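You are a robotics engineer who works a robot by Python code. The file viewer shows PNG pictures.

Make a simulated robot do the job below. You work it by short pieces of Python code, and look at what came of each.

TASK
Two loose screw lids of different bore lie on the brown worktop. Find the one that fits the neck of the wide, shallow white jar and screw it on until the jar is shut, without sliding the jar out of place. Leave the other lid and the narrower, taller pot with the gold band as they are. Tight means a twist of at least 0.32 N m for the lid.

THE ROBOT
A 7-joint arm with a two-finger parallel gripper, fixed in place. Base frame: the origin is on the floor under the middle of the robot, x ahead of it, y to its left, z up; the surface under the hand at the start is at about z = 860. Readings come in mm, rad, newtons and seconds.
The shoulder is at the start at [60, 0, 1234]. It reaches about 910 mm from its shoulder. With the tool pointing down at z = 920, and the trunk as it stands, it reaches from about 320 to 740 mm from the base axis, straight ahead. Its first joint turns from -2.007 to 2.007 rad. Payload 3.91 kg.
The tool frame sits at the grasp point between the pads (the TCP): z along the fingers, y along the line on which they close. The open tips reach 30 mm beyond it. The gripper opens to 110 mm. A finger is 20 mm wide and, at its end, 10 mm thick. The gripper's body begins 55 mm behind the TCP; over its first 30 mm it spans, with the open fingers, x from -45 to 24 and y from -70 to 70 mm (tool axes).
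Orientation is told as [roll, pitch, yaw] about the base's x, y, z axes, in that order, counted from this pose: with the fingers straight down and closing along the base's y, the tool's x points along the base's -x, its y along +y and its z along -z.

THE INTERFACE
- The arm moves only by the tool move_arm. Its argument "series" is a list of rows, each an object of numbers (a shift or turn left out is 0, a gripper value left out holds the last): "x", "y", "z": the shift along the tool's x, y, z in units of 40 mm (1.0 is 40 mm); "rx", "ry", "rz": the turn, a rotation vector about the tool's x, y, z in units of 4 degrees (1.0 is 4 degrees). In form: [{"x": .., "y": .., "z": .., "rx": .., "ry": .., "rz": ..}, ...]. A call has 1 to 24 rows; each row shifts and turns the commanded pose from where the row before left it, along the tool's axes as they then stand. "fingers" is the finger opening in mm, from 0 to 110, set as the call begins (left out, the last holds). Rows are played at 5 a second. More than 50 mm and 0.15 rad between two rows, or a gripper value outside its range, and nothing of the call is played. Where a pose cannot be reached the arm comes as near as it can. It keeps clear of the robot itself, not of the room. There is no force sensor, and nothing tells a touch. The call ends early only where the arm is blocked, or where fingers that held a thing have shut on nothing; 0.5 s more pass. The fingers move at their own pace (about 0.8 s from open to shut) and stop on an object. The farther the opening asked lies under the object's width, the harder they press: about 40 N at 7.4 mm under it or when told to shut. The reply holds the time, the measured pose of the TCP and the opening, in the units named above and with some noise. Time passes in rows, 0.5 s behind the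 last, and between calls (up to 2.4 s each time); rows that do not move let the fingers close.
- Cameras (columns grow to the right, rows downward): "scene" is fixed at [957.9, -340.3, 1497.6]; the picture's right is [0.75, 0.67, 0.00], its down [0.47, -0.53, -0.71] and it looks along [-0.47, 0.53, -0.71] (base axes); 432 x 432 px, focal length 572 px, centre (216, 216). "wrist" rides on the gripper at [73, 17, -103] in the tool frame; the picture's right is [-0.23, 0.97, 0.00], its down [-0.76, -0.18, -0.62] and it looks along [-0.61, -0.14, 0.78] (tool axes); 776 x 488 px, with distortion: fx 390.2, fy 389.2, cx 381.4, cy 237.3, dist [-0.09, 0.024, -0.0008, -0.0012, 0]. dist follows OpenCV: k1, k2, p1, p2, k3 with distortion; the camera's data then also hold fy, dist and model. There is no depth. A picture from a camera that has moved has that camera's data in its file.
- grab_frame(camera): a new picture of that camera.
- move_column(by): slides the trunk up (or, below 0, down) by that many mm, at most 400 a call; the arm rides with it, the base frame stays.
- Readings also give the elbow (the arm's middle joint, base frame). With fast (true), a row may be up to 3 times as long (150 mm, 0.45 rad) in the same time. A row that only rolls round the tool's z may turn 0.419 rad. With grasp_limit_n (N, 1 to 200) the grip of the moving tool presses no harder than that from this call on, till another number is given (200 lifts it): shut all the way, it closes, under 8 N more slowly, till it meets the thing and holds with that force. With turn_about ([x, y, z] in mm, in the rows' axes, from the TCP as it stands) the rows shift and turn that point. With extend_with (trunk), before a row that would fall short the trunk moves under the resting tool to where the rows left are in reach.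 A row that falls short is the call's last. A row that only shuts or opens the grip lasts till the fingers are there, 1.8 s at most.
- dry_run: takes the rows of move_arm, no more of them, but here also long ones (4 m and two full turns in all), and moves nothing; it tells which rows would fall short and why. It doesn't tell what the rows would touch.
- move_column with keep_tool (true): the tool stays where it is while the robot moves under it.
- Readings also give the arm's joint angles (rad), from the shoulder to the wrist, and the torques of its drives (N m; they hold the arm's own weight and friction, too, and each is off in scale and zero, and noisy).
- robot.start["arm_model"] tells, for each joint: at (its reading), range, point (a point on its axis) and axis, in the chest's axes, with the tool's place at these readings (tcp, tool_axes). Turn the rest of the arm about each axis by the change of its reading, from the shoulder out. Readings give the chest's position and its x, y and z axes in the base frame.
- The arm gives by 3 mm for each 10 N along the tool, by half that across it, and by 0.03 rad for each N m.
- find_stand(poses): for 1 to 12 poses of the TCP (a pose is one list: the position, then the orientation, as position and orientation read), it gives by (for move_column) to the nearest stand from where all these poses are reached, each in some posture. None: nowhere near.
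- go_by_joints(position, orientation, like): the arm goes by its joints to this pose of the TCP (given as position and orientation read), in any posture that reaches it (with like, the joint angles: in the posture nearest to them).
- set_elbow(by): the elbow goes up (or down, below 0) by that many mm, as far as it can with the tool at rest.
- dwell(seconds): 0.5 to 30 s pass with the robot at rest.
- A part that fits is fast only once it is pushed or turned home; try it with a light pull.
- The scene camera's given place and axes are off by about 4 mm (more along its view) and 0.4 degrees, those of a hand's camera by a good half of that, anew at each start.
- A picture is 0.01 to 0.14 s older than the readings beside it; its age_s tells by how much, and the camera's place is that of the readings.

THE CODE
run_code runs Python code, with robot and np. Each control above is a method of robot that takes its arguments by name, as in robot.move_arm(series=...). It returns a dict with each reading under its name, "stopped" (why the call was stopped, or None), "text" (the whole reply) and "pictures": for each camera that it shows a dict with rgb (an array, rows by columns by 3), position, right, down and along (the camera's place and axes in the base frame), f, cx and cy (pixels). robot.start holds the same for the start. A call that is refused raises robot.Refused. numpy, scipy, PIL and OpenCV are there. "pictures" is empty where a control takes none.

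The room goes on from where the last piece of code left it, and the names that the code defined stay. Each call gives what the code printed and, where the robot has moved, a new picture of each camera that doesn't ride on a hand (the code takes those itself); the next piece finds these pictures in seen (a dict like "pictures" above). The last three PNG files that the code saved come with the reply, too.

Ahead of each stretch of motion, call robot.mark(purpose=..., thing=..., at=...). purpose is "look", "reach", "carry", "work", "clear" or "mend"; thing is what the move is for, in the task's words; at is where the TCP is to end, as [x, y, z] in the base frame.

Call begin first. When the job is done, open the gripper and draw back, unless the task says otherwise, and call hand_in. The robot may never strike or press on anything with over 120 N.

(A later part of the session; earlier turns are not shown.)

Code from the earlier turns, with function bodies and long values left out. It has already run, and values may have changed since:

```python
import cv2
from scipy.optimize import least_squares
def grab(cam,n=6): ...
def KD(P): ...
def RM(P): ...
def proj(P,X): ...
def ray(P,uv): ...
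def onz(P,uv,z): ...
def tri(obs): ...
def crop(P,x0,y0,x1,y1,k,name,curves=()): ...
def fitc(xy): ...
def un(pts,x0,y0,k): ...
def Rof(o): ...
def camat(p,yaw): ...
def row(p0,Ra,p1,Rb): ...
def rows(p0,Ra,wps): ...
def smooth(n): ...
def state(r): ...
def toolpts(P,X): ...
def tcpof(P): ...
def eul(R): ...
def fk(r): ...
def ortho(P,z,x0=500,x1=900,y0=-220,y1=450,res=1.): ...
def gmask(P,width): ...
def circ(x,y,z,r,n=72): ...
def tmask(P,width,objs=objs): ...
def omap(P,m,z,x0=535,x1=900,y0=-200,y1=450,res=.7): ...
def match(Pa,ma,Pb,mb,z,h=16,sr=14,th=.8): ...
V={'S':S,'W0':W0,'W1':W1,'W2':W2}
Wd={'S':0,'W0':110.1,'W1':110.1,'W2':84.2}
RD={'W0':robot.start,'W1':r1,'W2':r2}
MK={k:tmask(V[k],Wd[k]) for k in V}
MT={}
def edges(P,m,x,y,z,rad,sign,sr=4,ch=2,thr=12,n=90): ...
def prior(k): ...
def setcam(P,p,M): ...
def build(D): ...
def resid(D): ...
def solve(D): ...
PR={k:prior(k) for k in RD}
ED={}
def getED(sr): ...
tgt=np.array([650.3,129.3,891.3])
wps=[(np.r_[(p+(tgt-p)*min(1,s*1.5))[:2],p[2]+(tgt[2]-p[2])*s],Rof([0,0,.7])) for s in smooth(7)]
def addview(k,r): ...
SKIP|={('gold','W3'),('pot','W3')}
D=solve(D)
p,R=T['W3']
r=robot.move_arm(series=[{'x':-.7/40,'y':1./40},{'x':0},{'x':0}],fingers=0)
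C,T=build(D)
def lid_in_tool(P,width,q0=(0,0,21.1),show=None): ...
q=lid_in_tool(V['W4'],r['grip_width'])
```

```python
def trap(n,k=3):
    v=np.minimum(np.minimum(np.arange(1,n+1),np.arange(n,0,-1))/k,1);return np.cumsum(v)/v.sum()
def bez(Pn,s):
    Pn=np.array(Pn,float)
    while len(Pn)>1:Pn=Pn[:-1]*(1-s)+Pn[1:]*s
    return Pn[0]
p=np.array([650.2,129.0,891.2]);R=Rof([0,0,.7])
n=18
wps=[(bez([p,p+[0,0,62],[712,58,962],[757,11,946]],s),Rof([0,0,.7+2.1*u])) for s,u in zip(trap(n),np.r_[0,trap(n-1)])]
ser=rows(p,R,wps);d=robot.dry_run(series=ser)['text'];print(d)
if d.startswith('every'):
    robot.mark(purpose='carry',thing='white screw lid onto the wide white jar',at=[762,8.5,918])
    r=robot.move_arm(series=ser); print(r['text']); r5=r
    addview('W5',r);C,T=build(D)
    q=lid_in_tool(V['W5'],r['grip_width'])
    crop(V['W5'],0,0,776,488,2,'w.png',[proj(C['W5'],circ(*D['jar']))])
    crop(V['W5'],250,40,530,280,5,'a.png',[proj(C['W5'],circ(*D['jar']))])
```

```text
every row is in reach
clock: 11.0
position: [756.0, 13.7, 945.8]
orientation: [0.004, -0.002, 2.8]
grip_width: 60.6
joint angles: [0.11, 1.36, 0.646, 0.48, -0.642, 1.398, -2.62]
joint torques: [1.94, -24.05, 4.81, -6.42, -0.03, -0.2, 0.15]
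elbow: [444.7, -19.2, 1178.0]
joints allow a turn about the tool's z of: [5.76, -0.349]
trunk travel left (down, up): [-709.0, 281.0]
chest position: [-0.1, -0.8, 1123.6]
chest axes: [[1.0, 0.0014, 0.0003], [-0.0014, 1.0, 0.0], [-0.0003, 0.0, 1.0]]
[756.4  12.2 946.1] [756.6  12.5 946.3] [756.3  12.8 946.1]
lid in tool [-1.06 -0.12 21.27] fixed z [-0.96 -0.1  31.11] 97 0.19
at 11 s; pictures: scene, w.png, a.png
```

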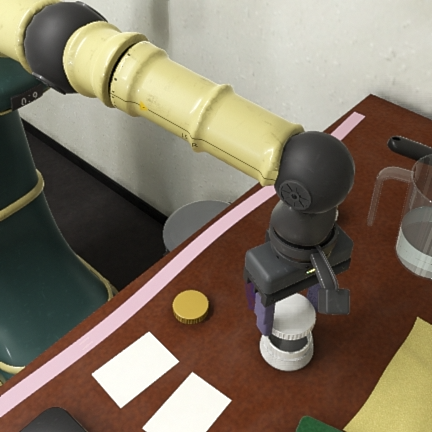

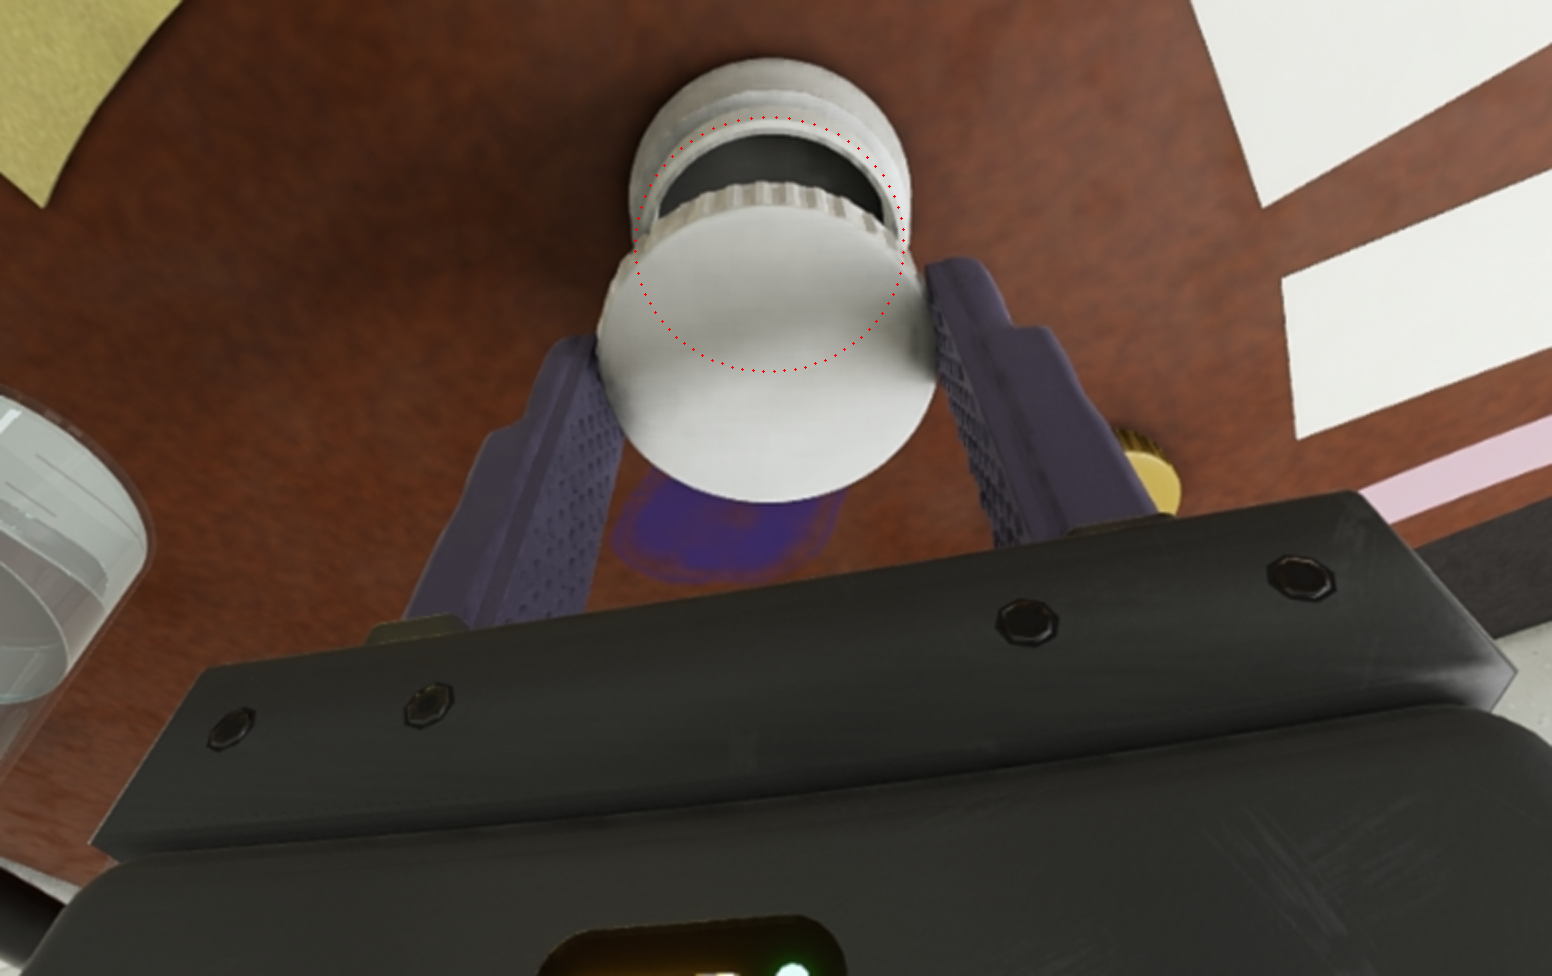

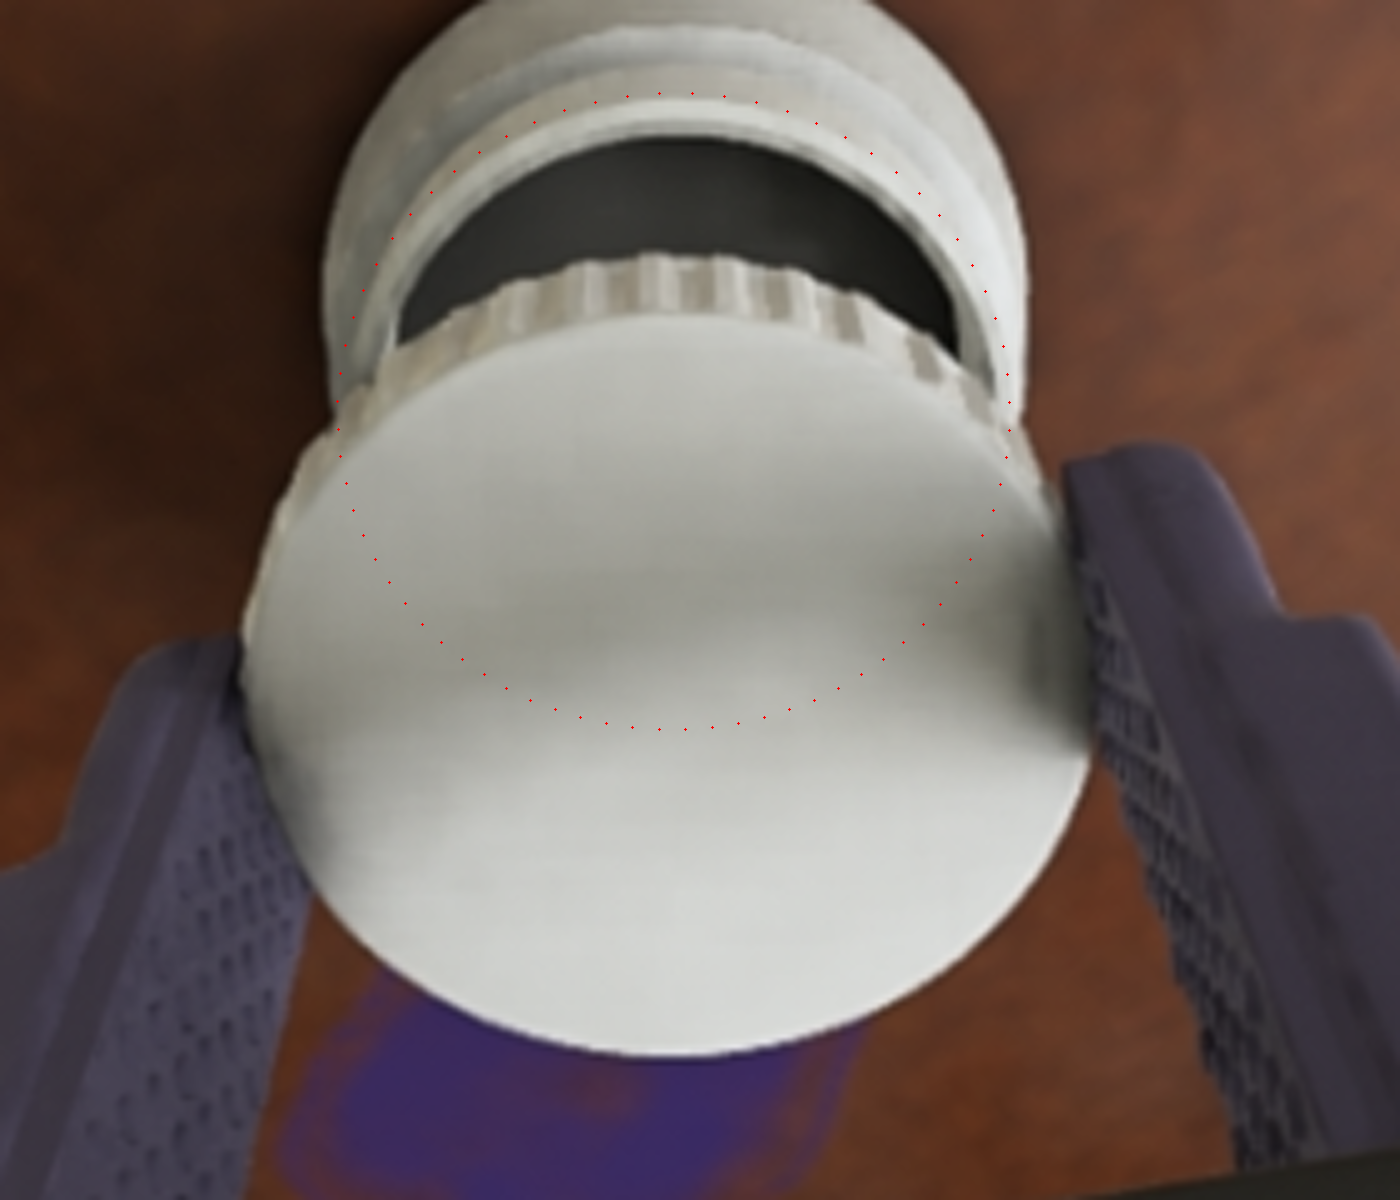

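```python
SKIP|={(n,k) for n in('gold','pot','lid') for k in('W4','W5')}
lidmask=np.ones((488,776),np.uint8)
cv2.fillConvexPoly(lidmask,cv2.convexHull(proj(C['T'],np.r_[circ(-1,0,21,33),circ(-1,0,33,33)]).astype(np.int32)),0)
MK['W5']=tmask(V['W5'],60.6,[(762,8,42,892),(630,-30,30,872),(820,295,75,1000)])*lidmask
for a in('W0','W2','S'): MT[a,'W5']=match(C[a],MK[a],C['W5'],MK['W5'],D['zt'][0],sr=5,th=.62);print(len(MT[a,'W5']))
getED(2.5)
ED['jar','W5']=edges(C['W5'],lidmask,*D['jar'],-1,sr=3,thr=4,n=150);print(len(ED['jar','W5']))
D=solve(D);C,T=build(D)
p,R=T['W5'];print('tcp',p,eul(R),'jar in tool',R.T@(D['jar'][:3]-p))
q=lid_in_tool(V['W5'],60.6)
def basefit(Cm,m,z=863.5,c=None):
    c=D['jar'][:2] if c is None else c
    e=edges(Cm,m,*c,z,33.7,-1,sr=6,thr=15,n=180)
    s=least_squares(lambda q:np.linalg.norm(onz(Cm,e,z)[:,:2]-q[:2],axis=1)-q[2],[*c,33.7],loss='soft_l1',f_scale=.1);print('base',s.x.round(2),len(e),s.fun.std().round(2));return s.x
basefit(C['W5'],lidmask)
S5=grab('scene')
crop(V['W5'],290,10,480,160,7,'a.png',[proj(C['W5'],circ(*D['jar']))])
crop(S5,235,270,345,385,9,'b.png',[proj(C['S'],circ(*D['jar'])),proj(C['S'],circ(*q,D['lid'][3])@R.T+p)])
```

```text
51
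0
52
48
wr [ 0.004  -0.0015  0.0039] +- [0.0009 0.0014 0.0017]
wp [-1.26 -1.23  1.27] +- [0.52 0.25 1.08]
sr [0.0083 0.0019 0.0012] +- [0.0006 0.0016 0.0016]
sp [ 0.25 -3.8   0.36] +- [1.41 1.26 1.89]
tip [ 9.89  0.36 29.89] +- [0.17 0.32 0.68]
zt [858.97] +- [0.92]
W0 [ 0.  -0.5 -0.1 -0.  -0.  -0. ] +- [0.31 0.34 0.37 0.   0.   0.  ]
W1 [ 0.12  0.1   0.33  0.   -0.    0.  ] +- [0.3  0.32 0.26 0.   0.   0.  ]
W2 [-0.34  0.4  -0.36 -0.    0.   -0.  ] +- [0.28 0.26 0.28 0.   0.   0.  ]
lid [649.97 129.15 870.5   31.13] +- [0.31 0.28 0.92 0.08]
jar [761.5    8.35 891.06  28.41] +- [0.41 0.45 0.93 0.08]
pot [660.17 228.8  901.93  21.14] +- [0.39 0.3  0.93 0.06]
gold [629.78 -30.26 870.44  23.63] +- [0.44 0.55 0.92 0.07]
W3 [-0.04 -0.26  0.61  0.    0.    0.  ] +- [0.28 0.25 0.33 0.   0.   0.  ]
W4 [ 0.17  0.13 -0.12  0.    0.    0.  ] +- [0.43 0.3  0.35 0.   0.   0.  ]
W5 [ 0.07  0.13 -0.24  0.   -0.   -0.  ] +- [0.47 0.39 0.29 0.   0.   0.  ]
rms 0.4072415374843213
tcp [756.39254478  12.95981071 945.82829609] [ 0.00246081 -0.00210077  2.79858103] jar in tool [ 6.47950101  2.4877173  54.76171097]
lid in tool [-1.02 -0.11 21.2 ] fixed z [-0.96 -0.09 31.1 ] 98 0.19
base [762.21   8.12  33.61] 94 0.07
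at 11 s; pictures: a.png, b.png
```

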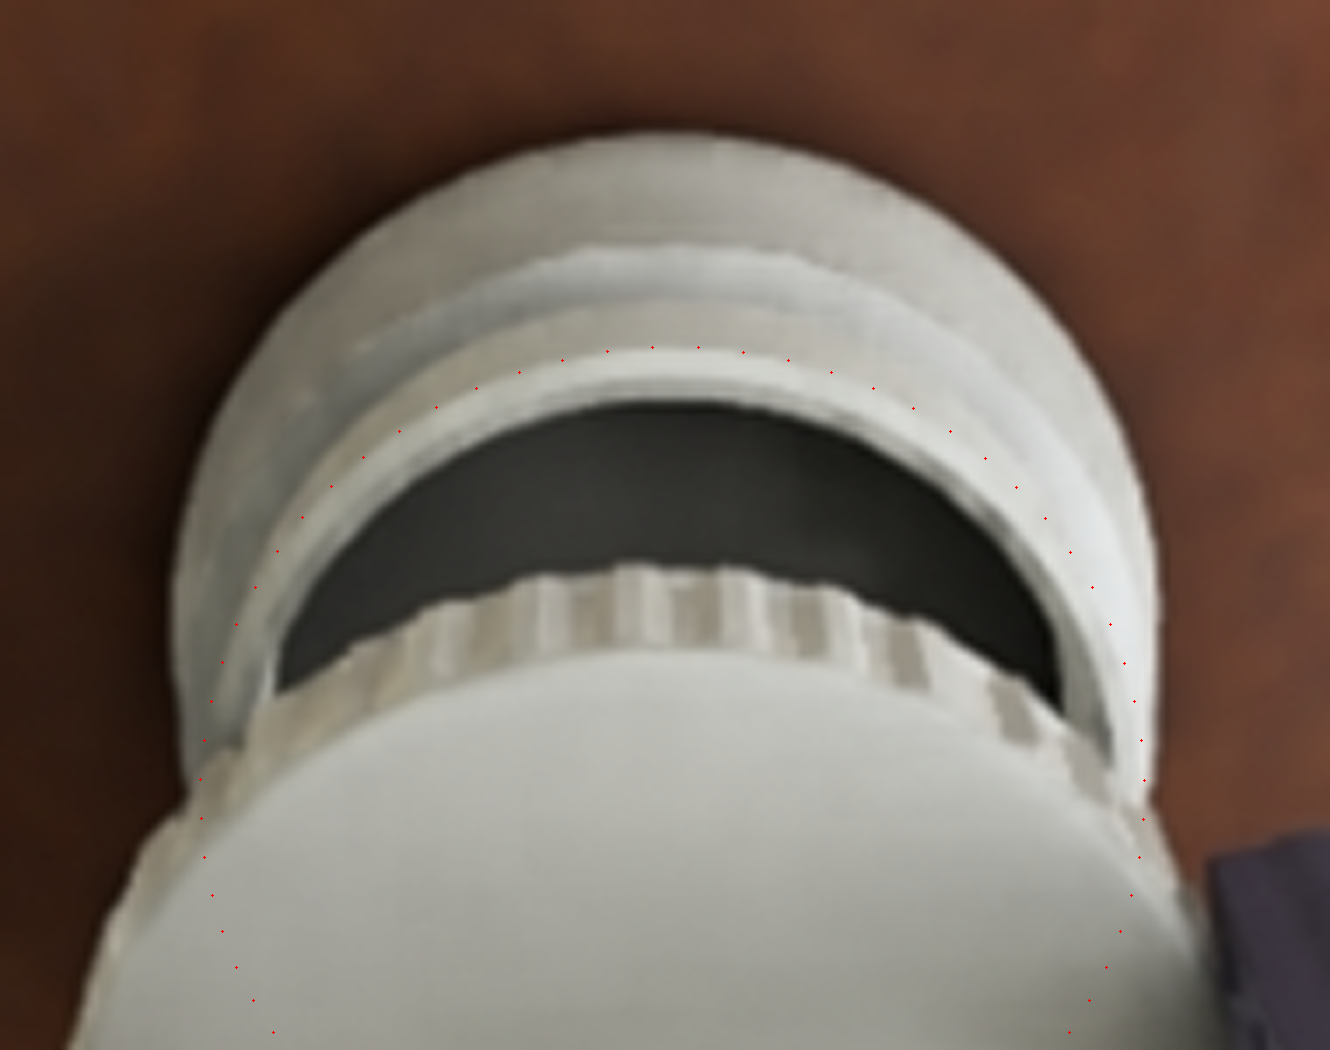

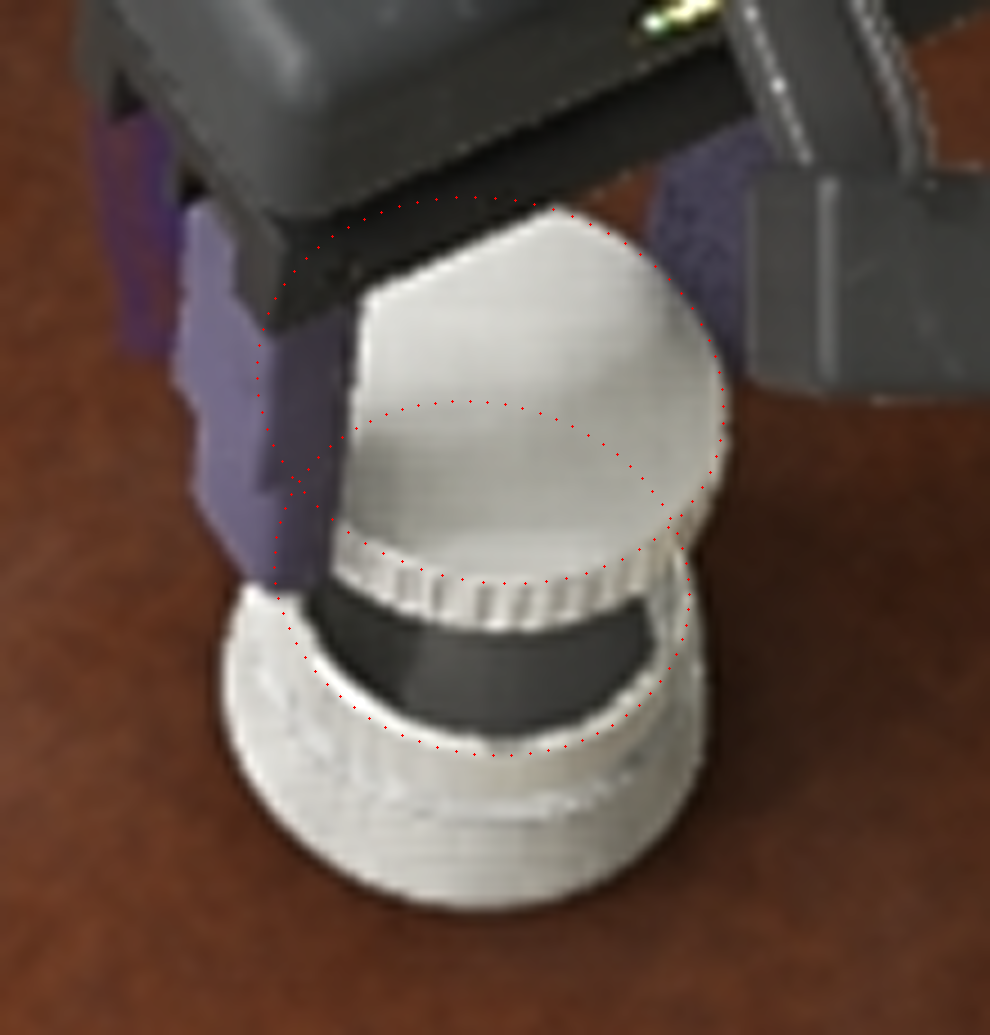

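```python
p=np.array([756.9,11.9,945.6]);R=Rof([0,0,2.8])
Rt=Rof([0,0,2.92]);tgt=np.r_[(D['jar'][:3]-Rt@[-1,-.1,0])[:2],927];print(tgt)
wps=[(p+(tgt-p)*s,Rof([0,0,2.8+.12*s])) for s in smooth(6)]
ser=rows(p,R,wps);d=robot.dry_run(series=ser)['text'];print(d)
def look(k,r,pics=True):
    global C,T,q
    addview(k,r);C,T=build(D);q=lid_in_tool(V[k],r['grip_width'],q0=q)
    p,R=T[k];print('eul',eul(R).round(4),'lid top centre',(p+R@q).round(2));b=basefit(C[k],lidmask*gmask(V[k],r['grip_width']))
    SS[k]=grab('scene')
    if pics:
        crop(V[k],250,30,530,280,5,'a.png')
        crop(SS[k],235,280,345,385,9,'b.png',[proj(C['S'],circ(*q,D['lid'][3])@R.T+p)])
SS={}
if d.startswith('every'):
    r=robot.move_arm(series=ser); print(r['text']); cmd=wps[-1]; look('W6',r)
```

```text
[762.4578175    8.03224874 927.        ]
every row is in reach
clock: 12.7
position: [762.5, 7.8, 926.9]
orientation: [0.002, -0.003, 2.917]
grip_width: 60.6
joint angles: [0.068, 1.45, 0.651, 0.3, -0.651, 1.454, -2.803]
joint torques: [2.36, -24.18, 3.49, -6.15, 0.21, -0.33, 0.18]
elbow: [451.5, -4.4, 1140.0]
joints allow a turn about the tool's z of: [5.76, -0.175]
trunk travel left (down, up): [-709.0, 281.0]
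chest position: [-0.3, -0.8, 1122.8]
chest axes: [[1.0, 0.0001, -0.0001], [-0.0001, 1.0, 0.0], [0.0001, 0.0, 1.0]]
[762.5   6.3 928.6] [762.5   8.2 928.1] [762.5   7.4 927.9]
lid in tool [-1.03 -0.11 21.2 ] fixed z [-1.02 -0.1  31.13] 99 0.16
eul [ 0.0029 -0.0034  2.9168] lid top centre [761.43   7.71 906.66]
base [762.21   7.44  33.53] 68 0.04
at 13 s; pictures: scene, a.png, b.png
```

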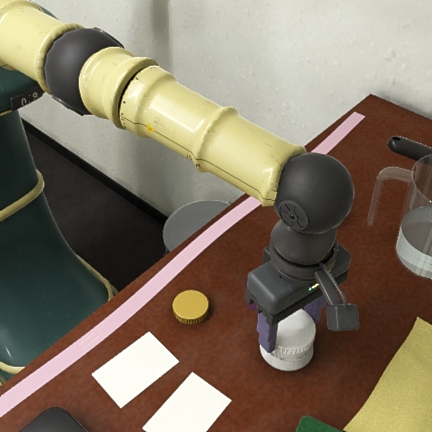

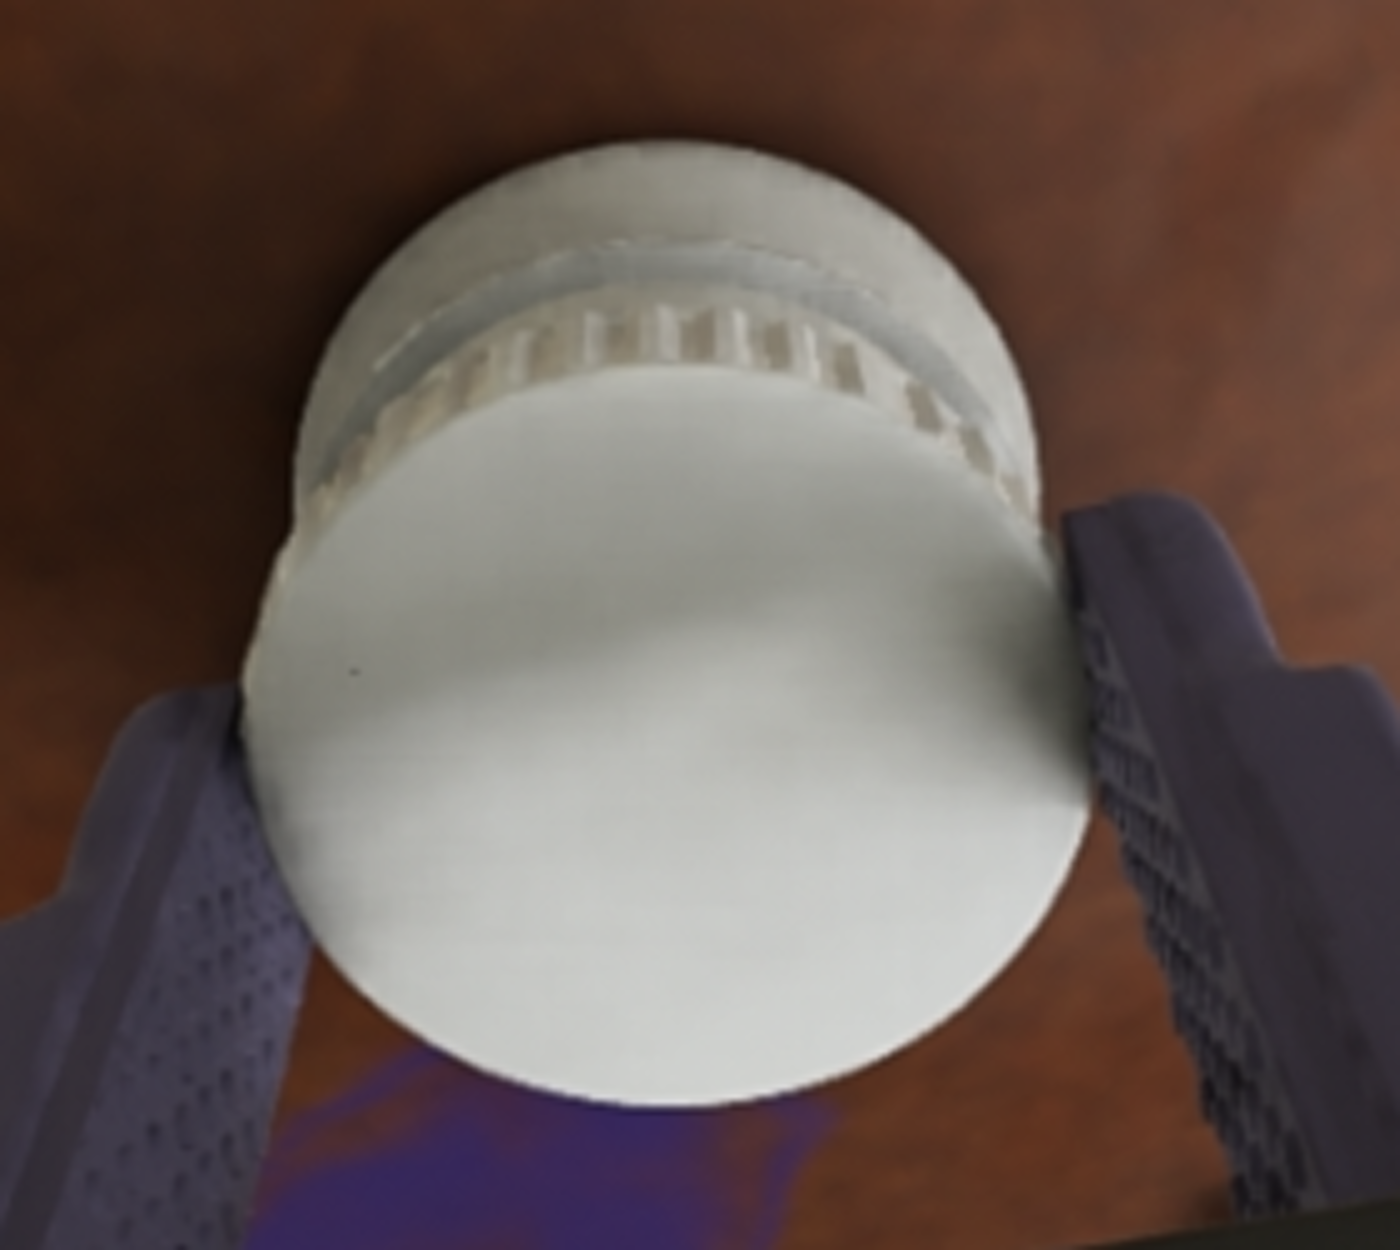

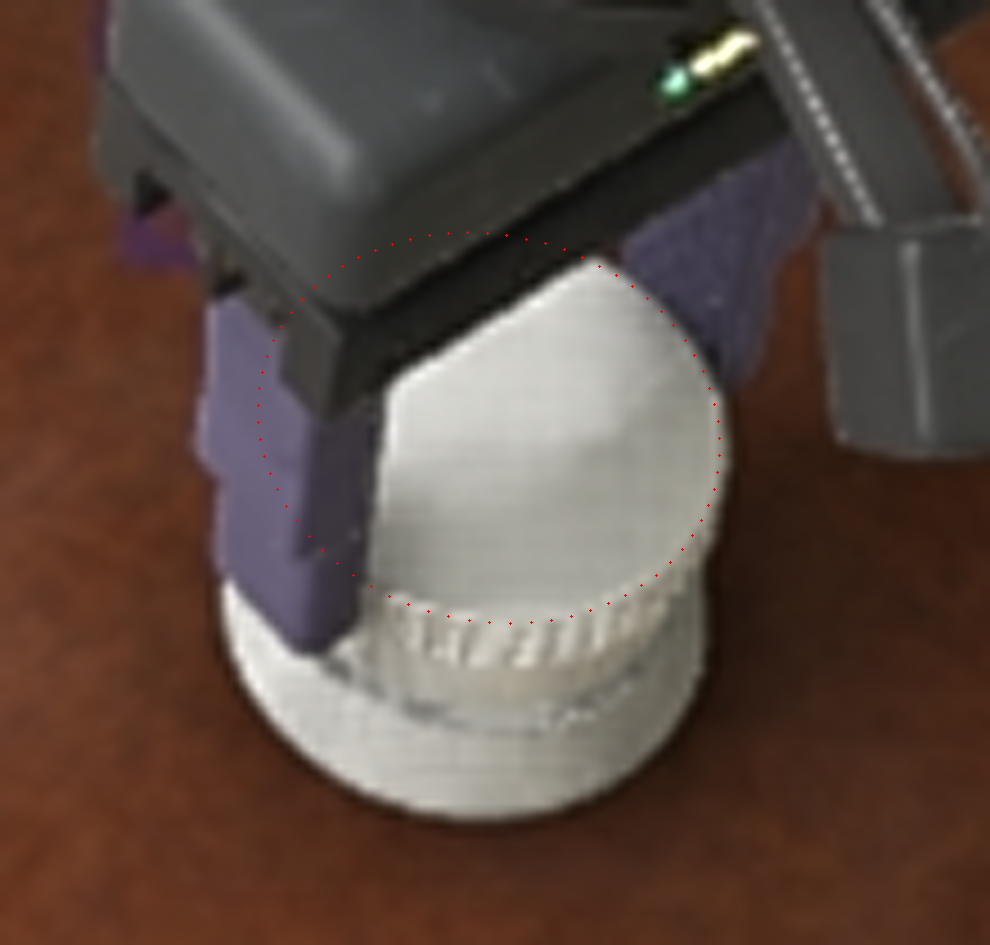

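```python
def refine(k,refs):
    global C,T
    MK[k]=tmask(V[k],Wd[k],[(762,8,42,892),(630,-30,30,872),(820,295,75,1000),(660,229,33,905),(738,250,18,1000)])*lidmask
    z=D['zt'][0];X=[];U=[];Wt=[]
    for a in refs:
        m=match(C[a],MK[a],C[k],MK[k],z,sr=6,th=.65)
        if len(m):X.append(onz(C[a],m[:,:2],z));U.append(m[:,2:]);Wt.append(np.full(len(m),.5 if a in('S','W0') else .15))
    X=np.vstack(X);U=np.vstack(U);Wt=np.concatenate(Wt)
    def f(x):
        D[k]=x;Cc,_=build(D);return np.r_[((onz(Cc[k],U,z)-X)[:,:2]/Wt[:,None]).ravel(),x[:3]/.6,x[3:]/.001]
    s=least_squares(f,np.zeros(6),loss='soft_l1',x_scale='jac');D[k]=s.x;C,T=build(D);p,R=T[k]
    print(k,'refined',len(X),'tcp',p.round(2),eul(R).round(4),'lid top',(p+R@q).round(2));basefit(C[k],lidmask*gmask(V[k],Wd[k]))
refine('W6',['W5','W0'])
p,R=cmd;tgt=np.r_[p[:2],914]
wps=[(p+(tgt-p)*s,R) for s in trap(6,2)]
r=robot.move_arm(series=rows(p,R,wps)); print(r['text']); cmd=wps[-1]; look('W7',r);refine('W7',['W5','W6'])
```

```text
W6 refined 90 tcp [762.72   7.92 927.44] [ 0.0009 -0.0038  2.9159] lid top [761.66   8.25 906.24]
base [762.6    7.99  33.46] 68 0.04
clock: 14.0
position: [762.3, 8.1, 916.6]
orientation: [0.001, 0.001, 2.924]
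grip_width: 60.6
joint angles: [0.072, 1.468, 0.668, 0.305, -0.674, 1.433, -2.806]
joint torques: [1.22, -20.18, 2.92, -5.63, 0.08, -0.13, 0.2]
elbow: [449.0, -4.5, 1135.8]
joints allow a turn about the tool's z of: [5.76, -0.175]
trunk travel left (down, up): [-709.0, 281.0]
chest position: [-0.4, 0.3, 1125.3]
chest axes: [[1.0, 0.0002, 0.0005], [-0.0002, 1.0, 0.0], [-0.0005, 0.0, 1.0]]
[764.1   6.7 916.8] [763.1   8.3 918.1] [763.2   7.7 917.2]
lid in tool [-1.01 -0.09 21.18] fixed z [-1.02 -0.09 31.13] 101 0.16
eul [0.001  0.0013 2.9228] lid top centre [762.22   7.98 895.98]
base [763.54   7.51  33.47] 55 0.03
W7 refined 91 tcp [763.06   7.78 917.11] [0.0004 0.0013 2.9232] lid top [762.12   8.07 895.93]
base [763.53   7.57  33.41] 57 0.03
at 14 s; pictures: scene, a.png, b.png
```

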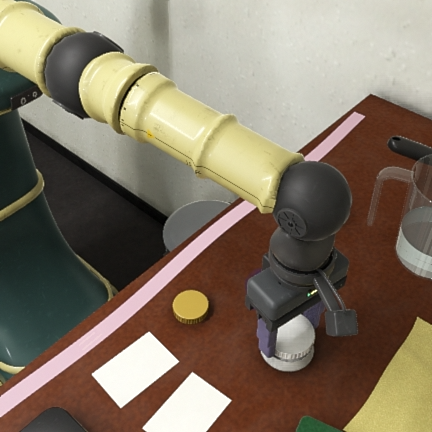

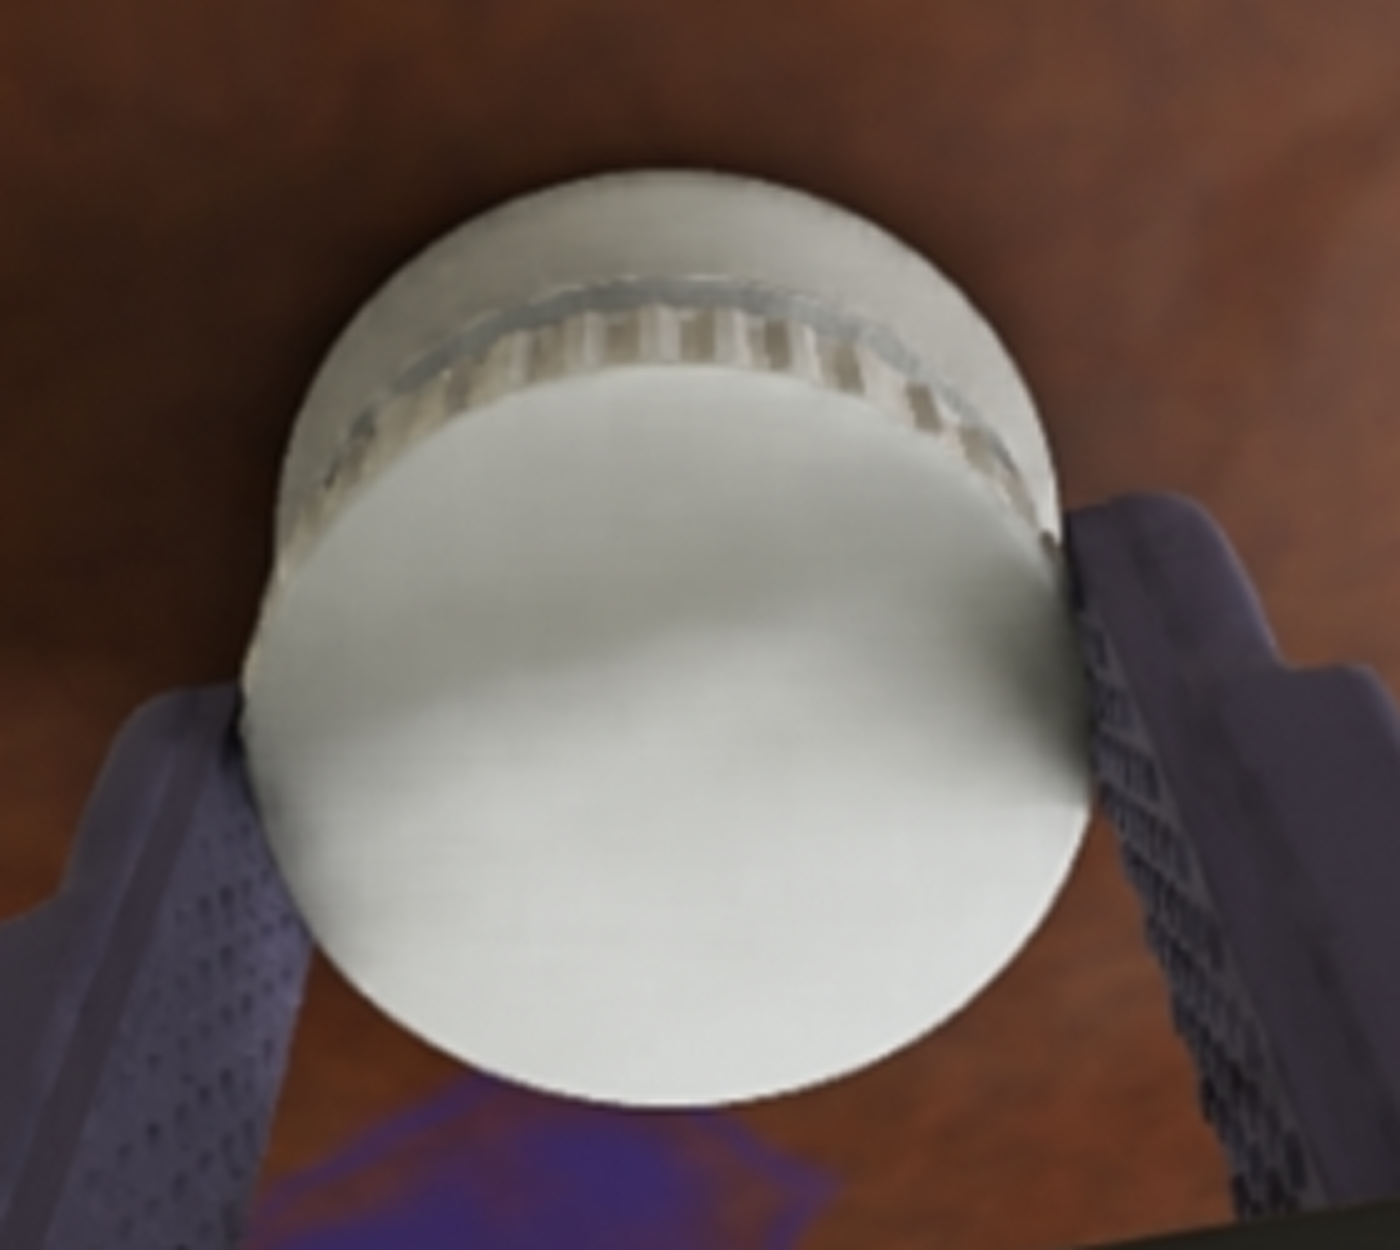

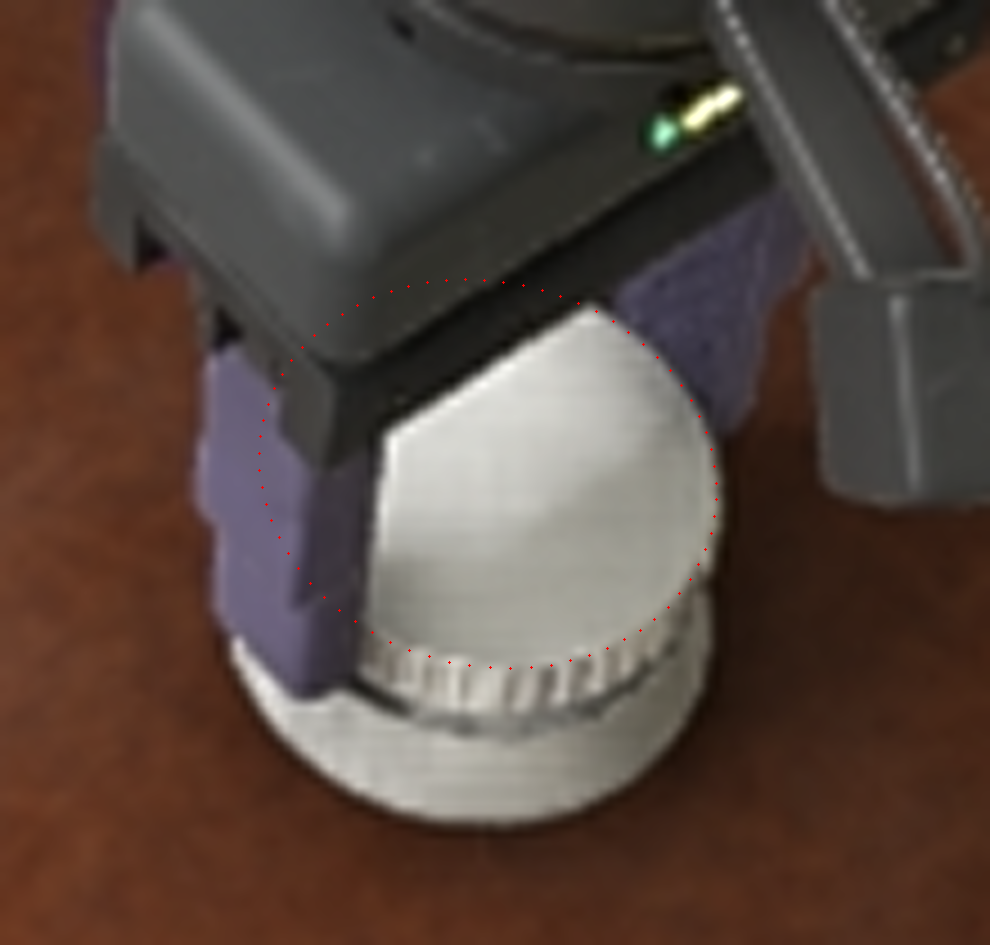

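```python
cen=(cmd[0]+cmd[1]@[-1,-.1,0])[:2];yaw=2.92;print(cen)
def screw(dy,z1,n,zn=4,k=2):
    global cmd,yaw,r
    p,R=cmd;wps=[]
    for i,s in enumerate(trap(n,k)):
        Rk=Rof([0,0,yaw-dy*s]);wps.append((np.r_[cen-(Rk@[-1,-.1,0])[:2],p[2]+(z1-p[2])*min(1,(i+1)/zn)],Rk))
    ser=rows(p,R,wps);d=robot.dry_run(series=ser)['text'];print(d)
    if not d.startswith('every'):return False
    robot.mark(purpose='work',thing='screw the white lid clockwise onto the wide white jar',at=[float(v) for v in np.r_[wps[-1][0][:2],914].round(1)])
    r=robot.move_arm(series=ser);print(r['text']);cmd=wps[-1];yaw-=dy;return True
if screw(3.3,908.5,24,zn=10): look('W8',r);refine('W8',['S','W0','W2'])
```

```text
[761.50424721   8.34958722]
every row is in reach
clock: 19.1
position: [761.8, 8.2, 915.2]
orientation: [0.003, -0.002, -0.375]
grip_width: 60.6
joint angles: [0.037, 1.424, 0.314, 0.36, -0.316, 1.374, 0.449]
joint torques: [1.52, -16.33, 2.63, -4.76, 0.3, -0.46, 0.14]
elbow: [452.0, -4.0, 1148.9]
joints allow a turn about the tool's z of: [2.618, -3.491]
trunk travel left (down, up): [-709.0, 281.0]
chest position: [-1.2, -1.1, 1124.1]
chest axes: [[1.0, 0.0001, 0.0012], [-0.0001, 1.0, 0.0003], [-0.0012, -0.0003, 1.0]]
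[760.4   6.5 915.3] [761.3   7.8 916.2] [761.1   7.5 915.6]
lid in tool [-0.88 -0.23 21.05] fixed z [-0.96 -0.25 31.16] 105 0.13
eul [ 0.0015 -0.002  -0.3752] lid top centre [761.93   6.98 894.55]
base [761.04   7.68  33.52] 62 0.04
W8 refined 60 tcp [760.79   7.94 915.38] [ 0.0025 -0.0019 -0.3765] lid top [761.58   7.44 894.33]
base [760.62   8.22  33.48] 60 0.04
at 19 s; pictures: scene, a.png, b.png
```

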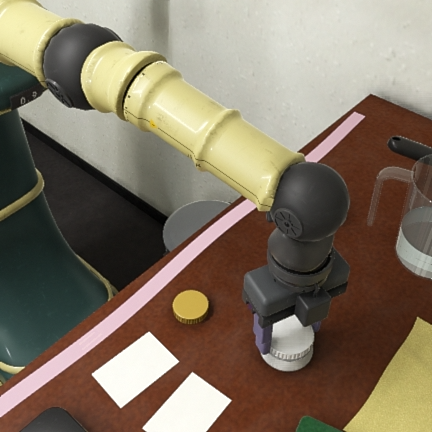

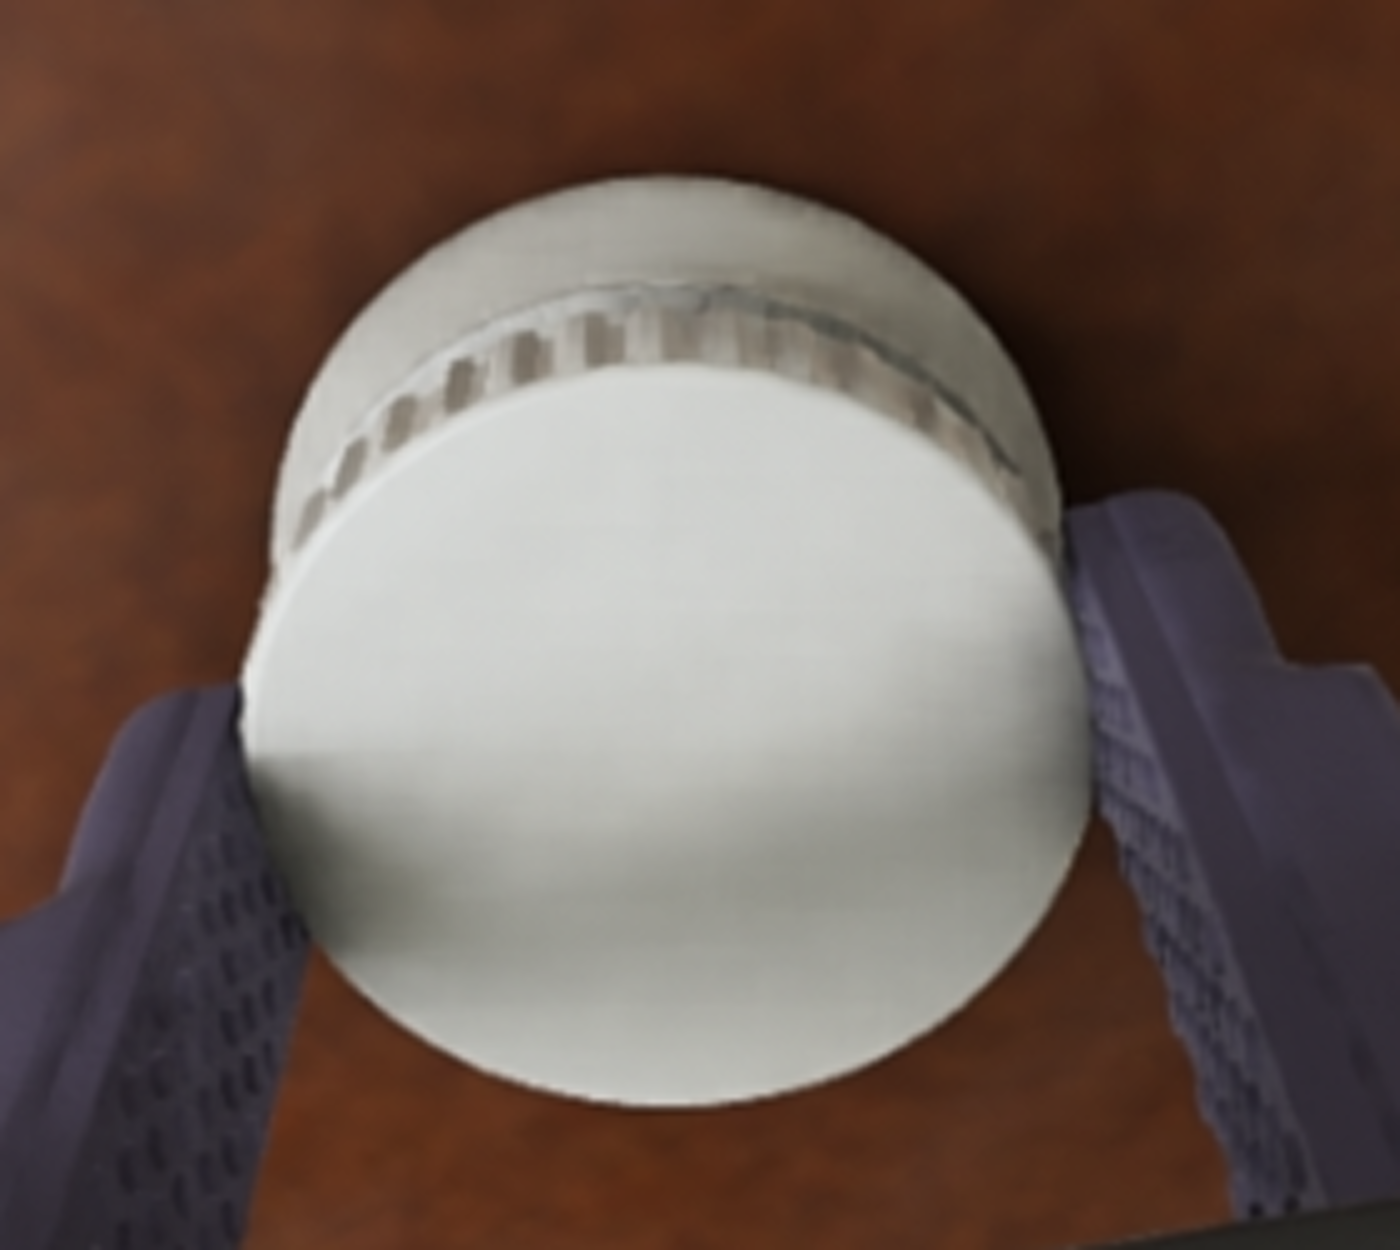

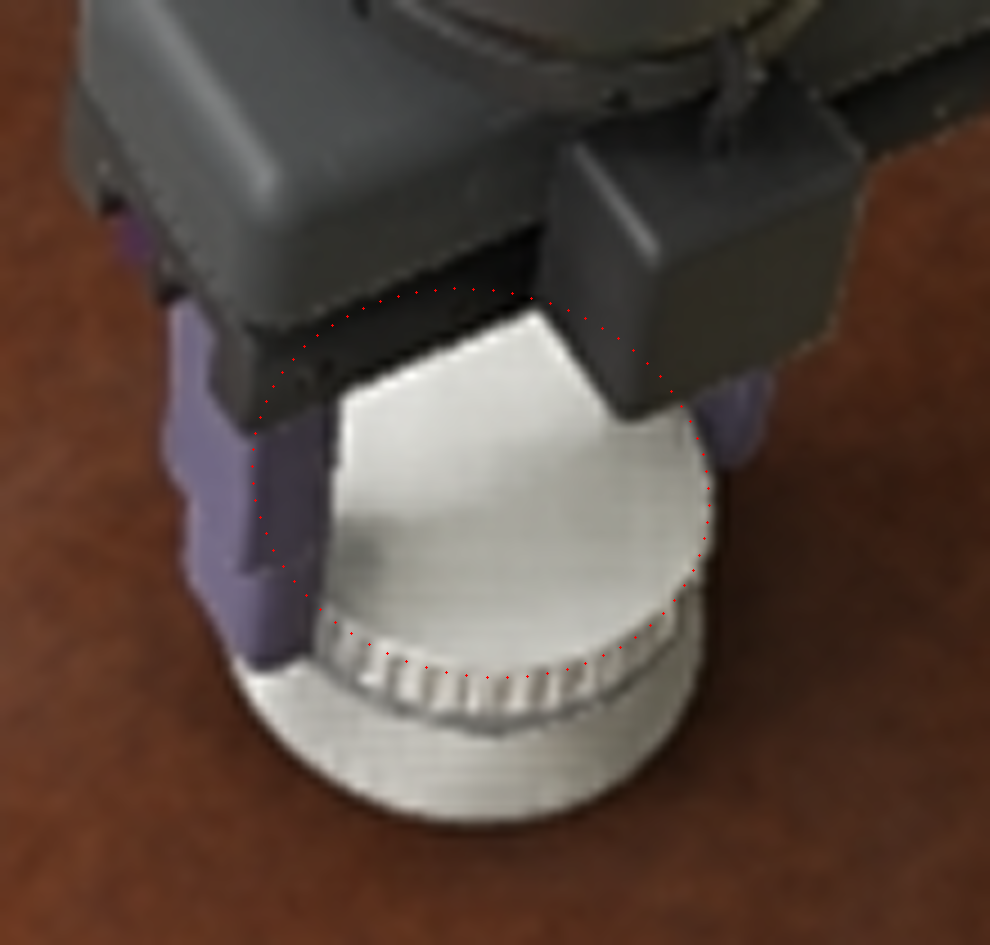

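```python
if screw(1.45,902.5,11,zn=7): look('W9',r);refine('W9',['S','W0','W2','W8'])
```

```text
every row is in reach
clock: 21.7
position: [761.8, 8.8, 914.5]
orientation: [0.006, -0.003, -1.822]
grip_width: 60.6
joint angles: [0.009, 1.435, 0.155, 0.328, -0.162, 1.377, 1.868]
joint torques: [2.07, -11.11, 1.77, -1.43, 0.06, -0.62, 0.31]
elbow: [450.6, 1.5, 1140.6]
joints allow a turn about the tool's z of: [1.047, -4.887]
trunk travel left (down, up): [-709.0, 281.0]
chest position: [-2.0, -0.4, 1124.6]
chest axes: [[1.0, -0.0002, 0.002], [0.0002, 1.0, 0.0], [-0.002, 0.0, 1.0]]
[762.2   6.2 914. ] [762.3   7.8 915.4] [762.1   7.6 914.6]
lid in tool [-1.94 -0.37 22.25] fixed z [-1.22 -0.21 30.82] 105 0.13
eul [ 0.0064 -0.0036 -1.8232] lid top centre [761.38   5.71 892.4 ]
base [762.5    7.75  33.45] 66 0.04
W9 refined 42 tcp [762.45   8.65 914.76] [ 0.0063 -0.0042 -1.8256] lid top [761.72   6.74 892.51]
base [762.83   8.76  33.43] 60 0.04
at 22 s; pictures: scene, a.png, b.png
```

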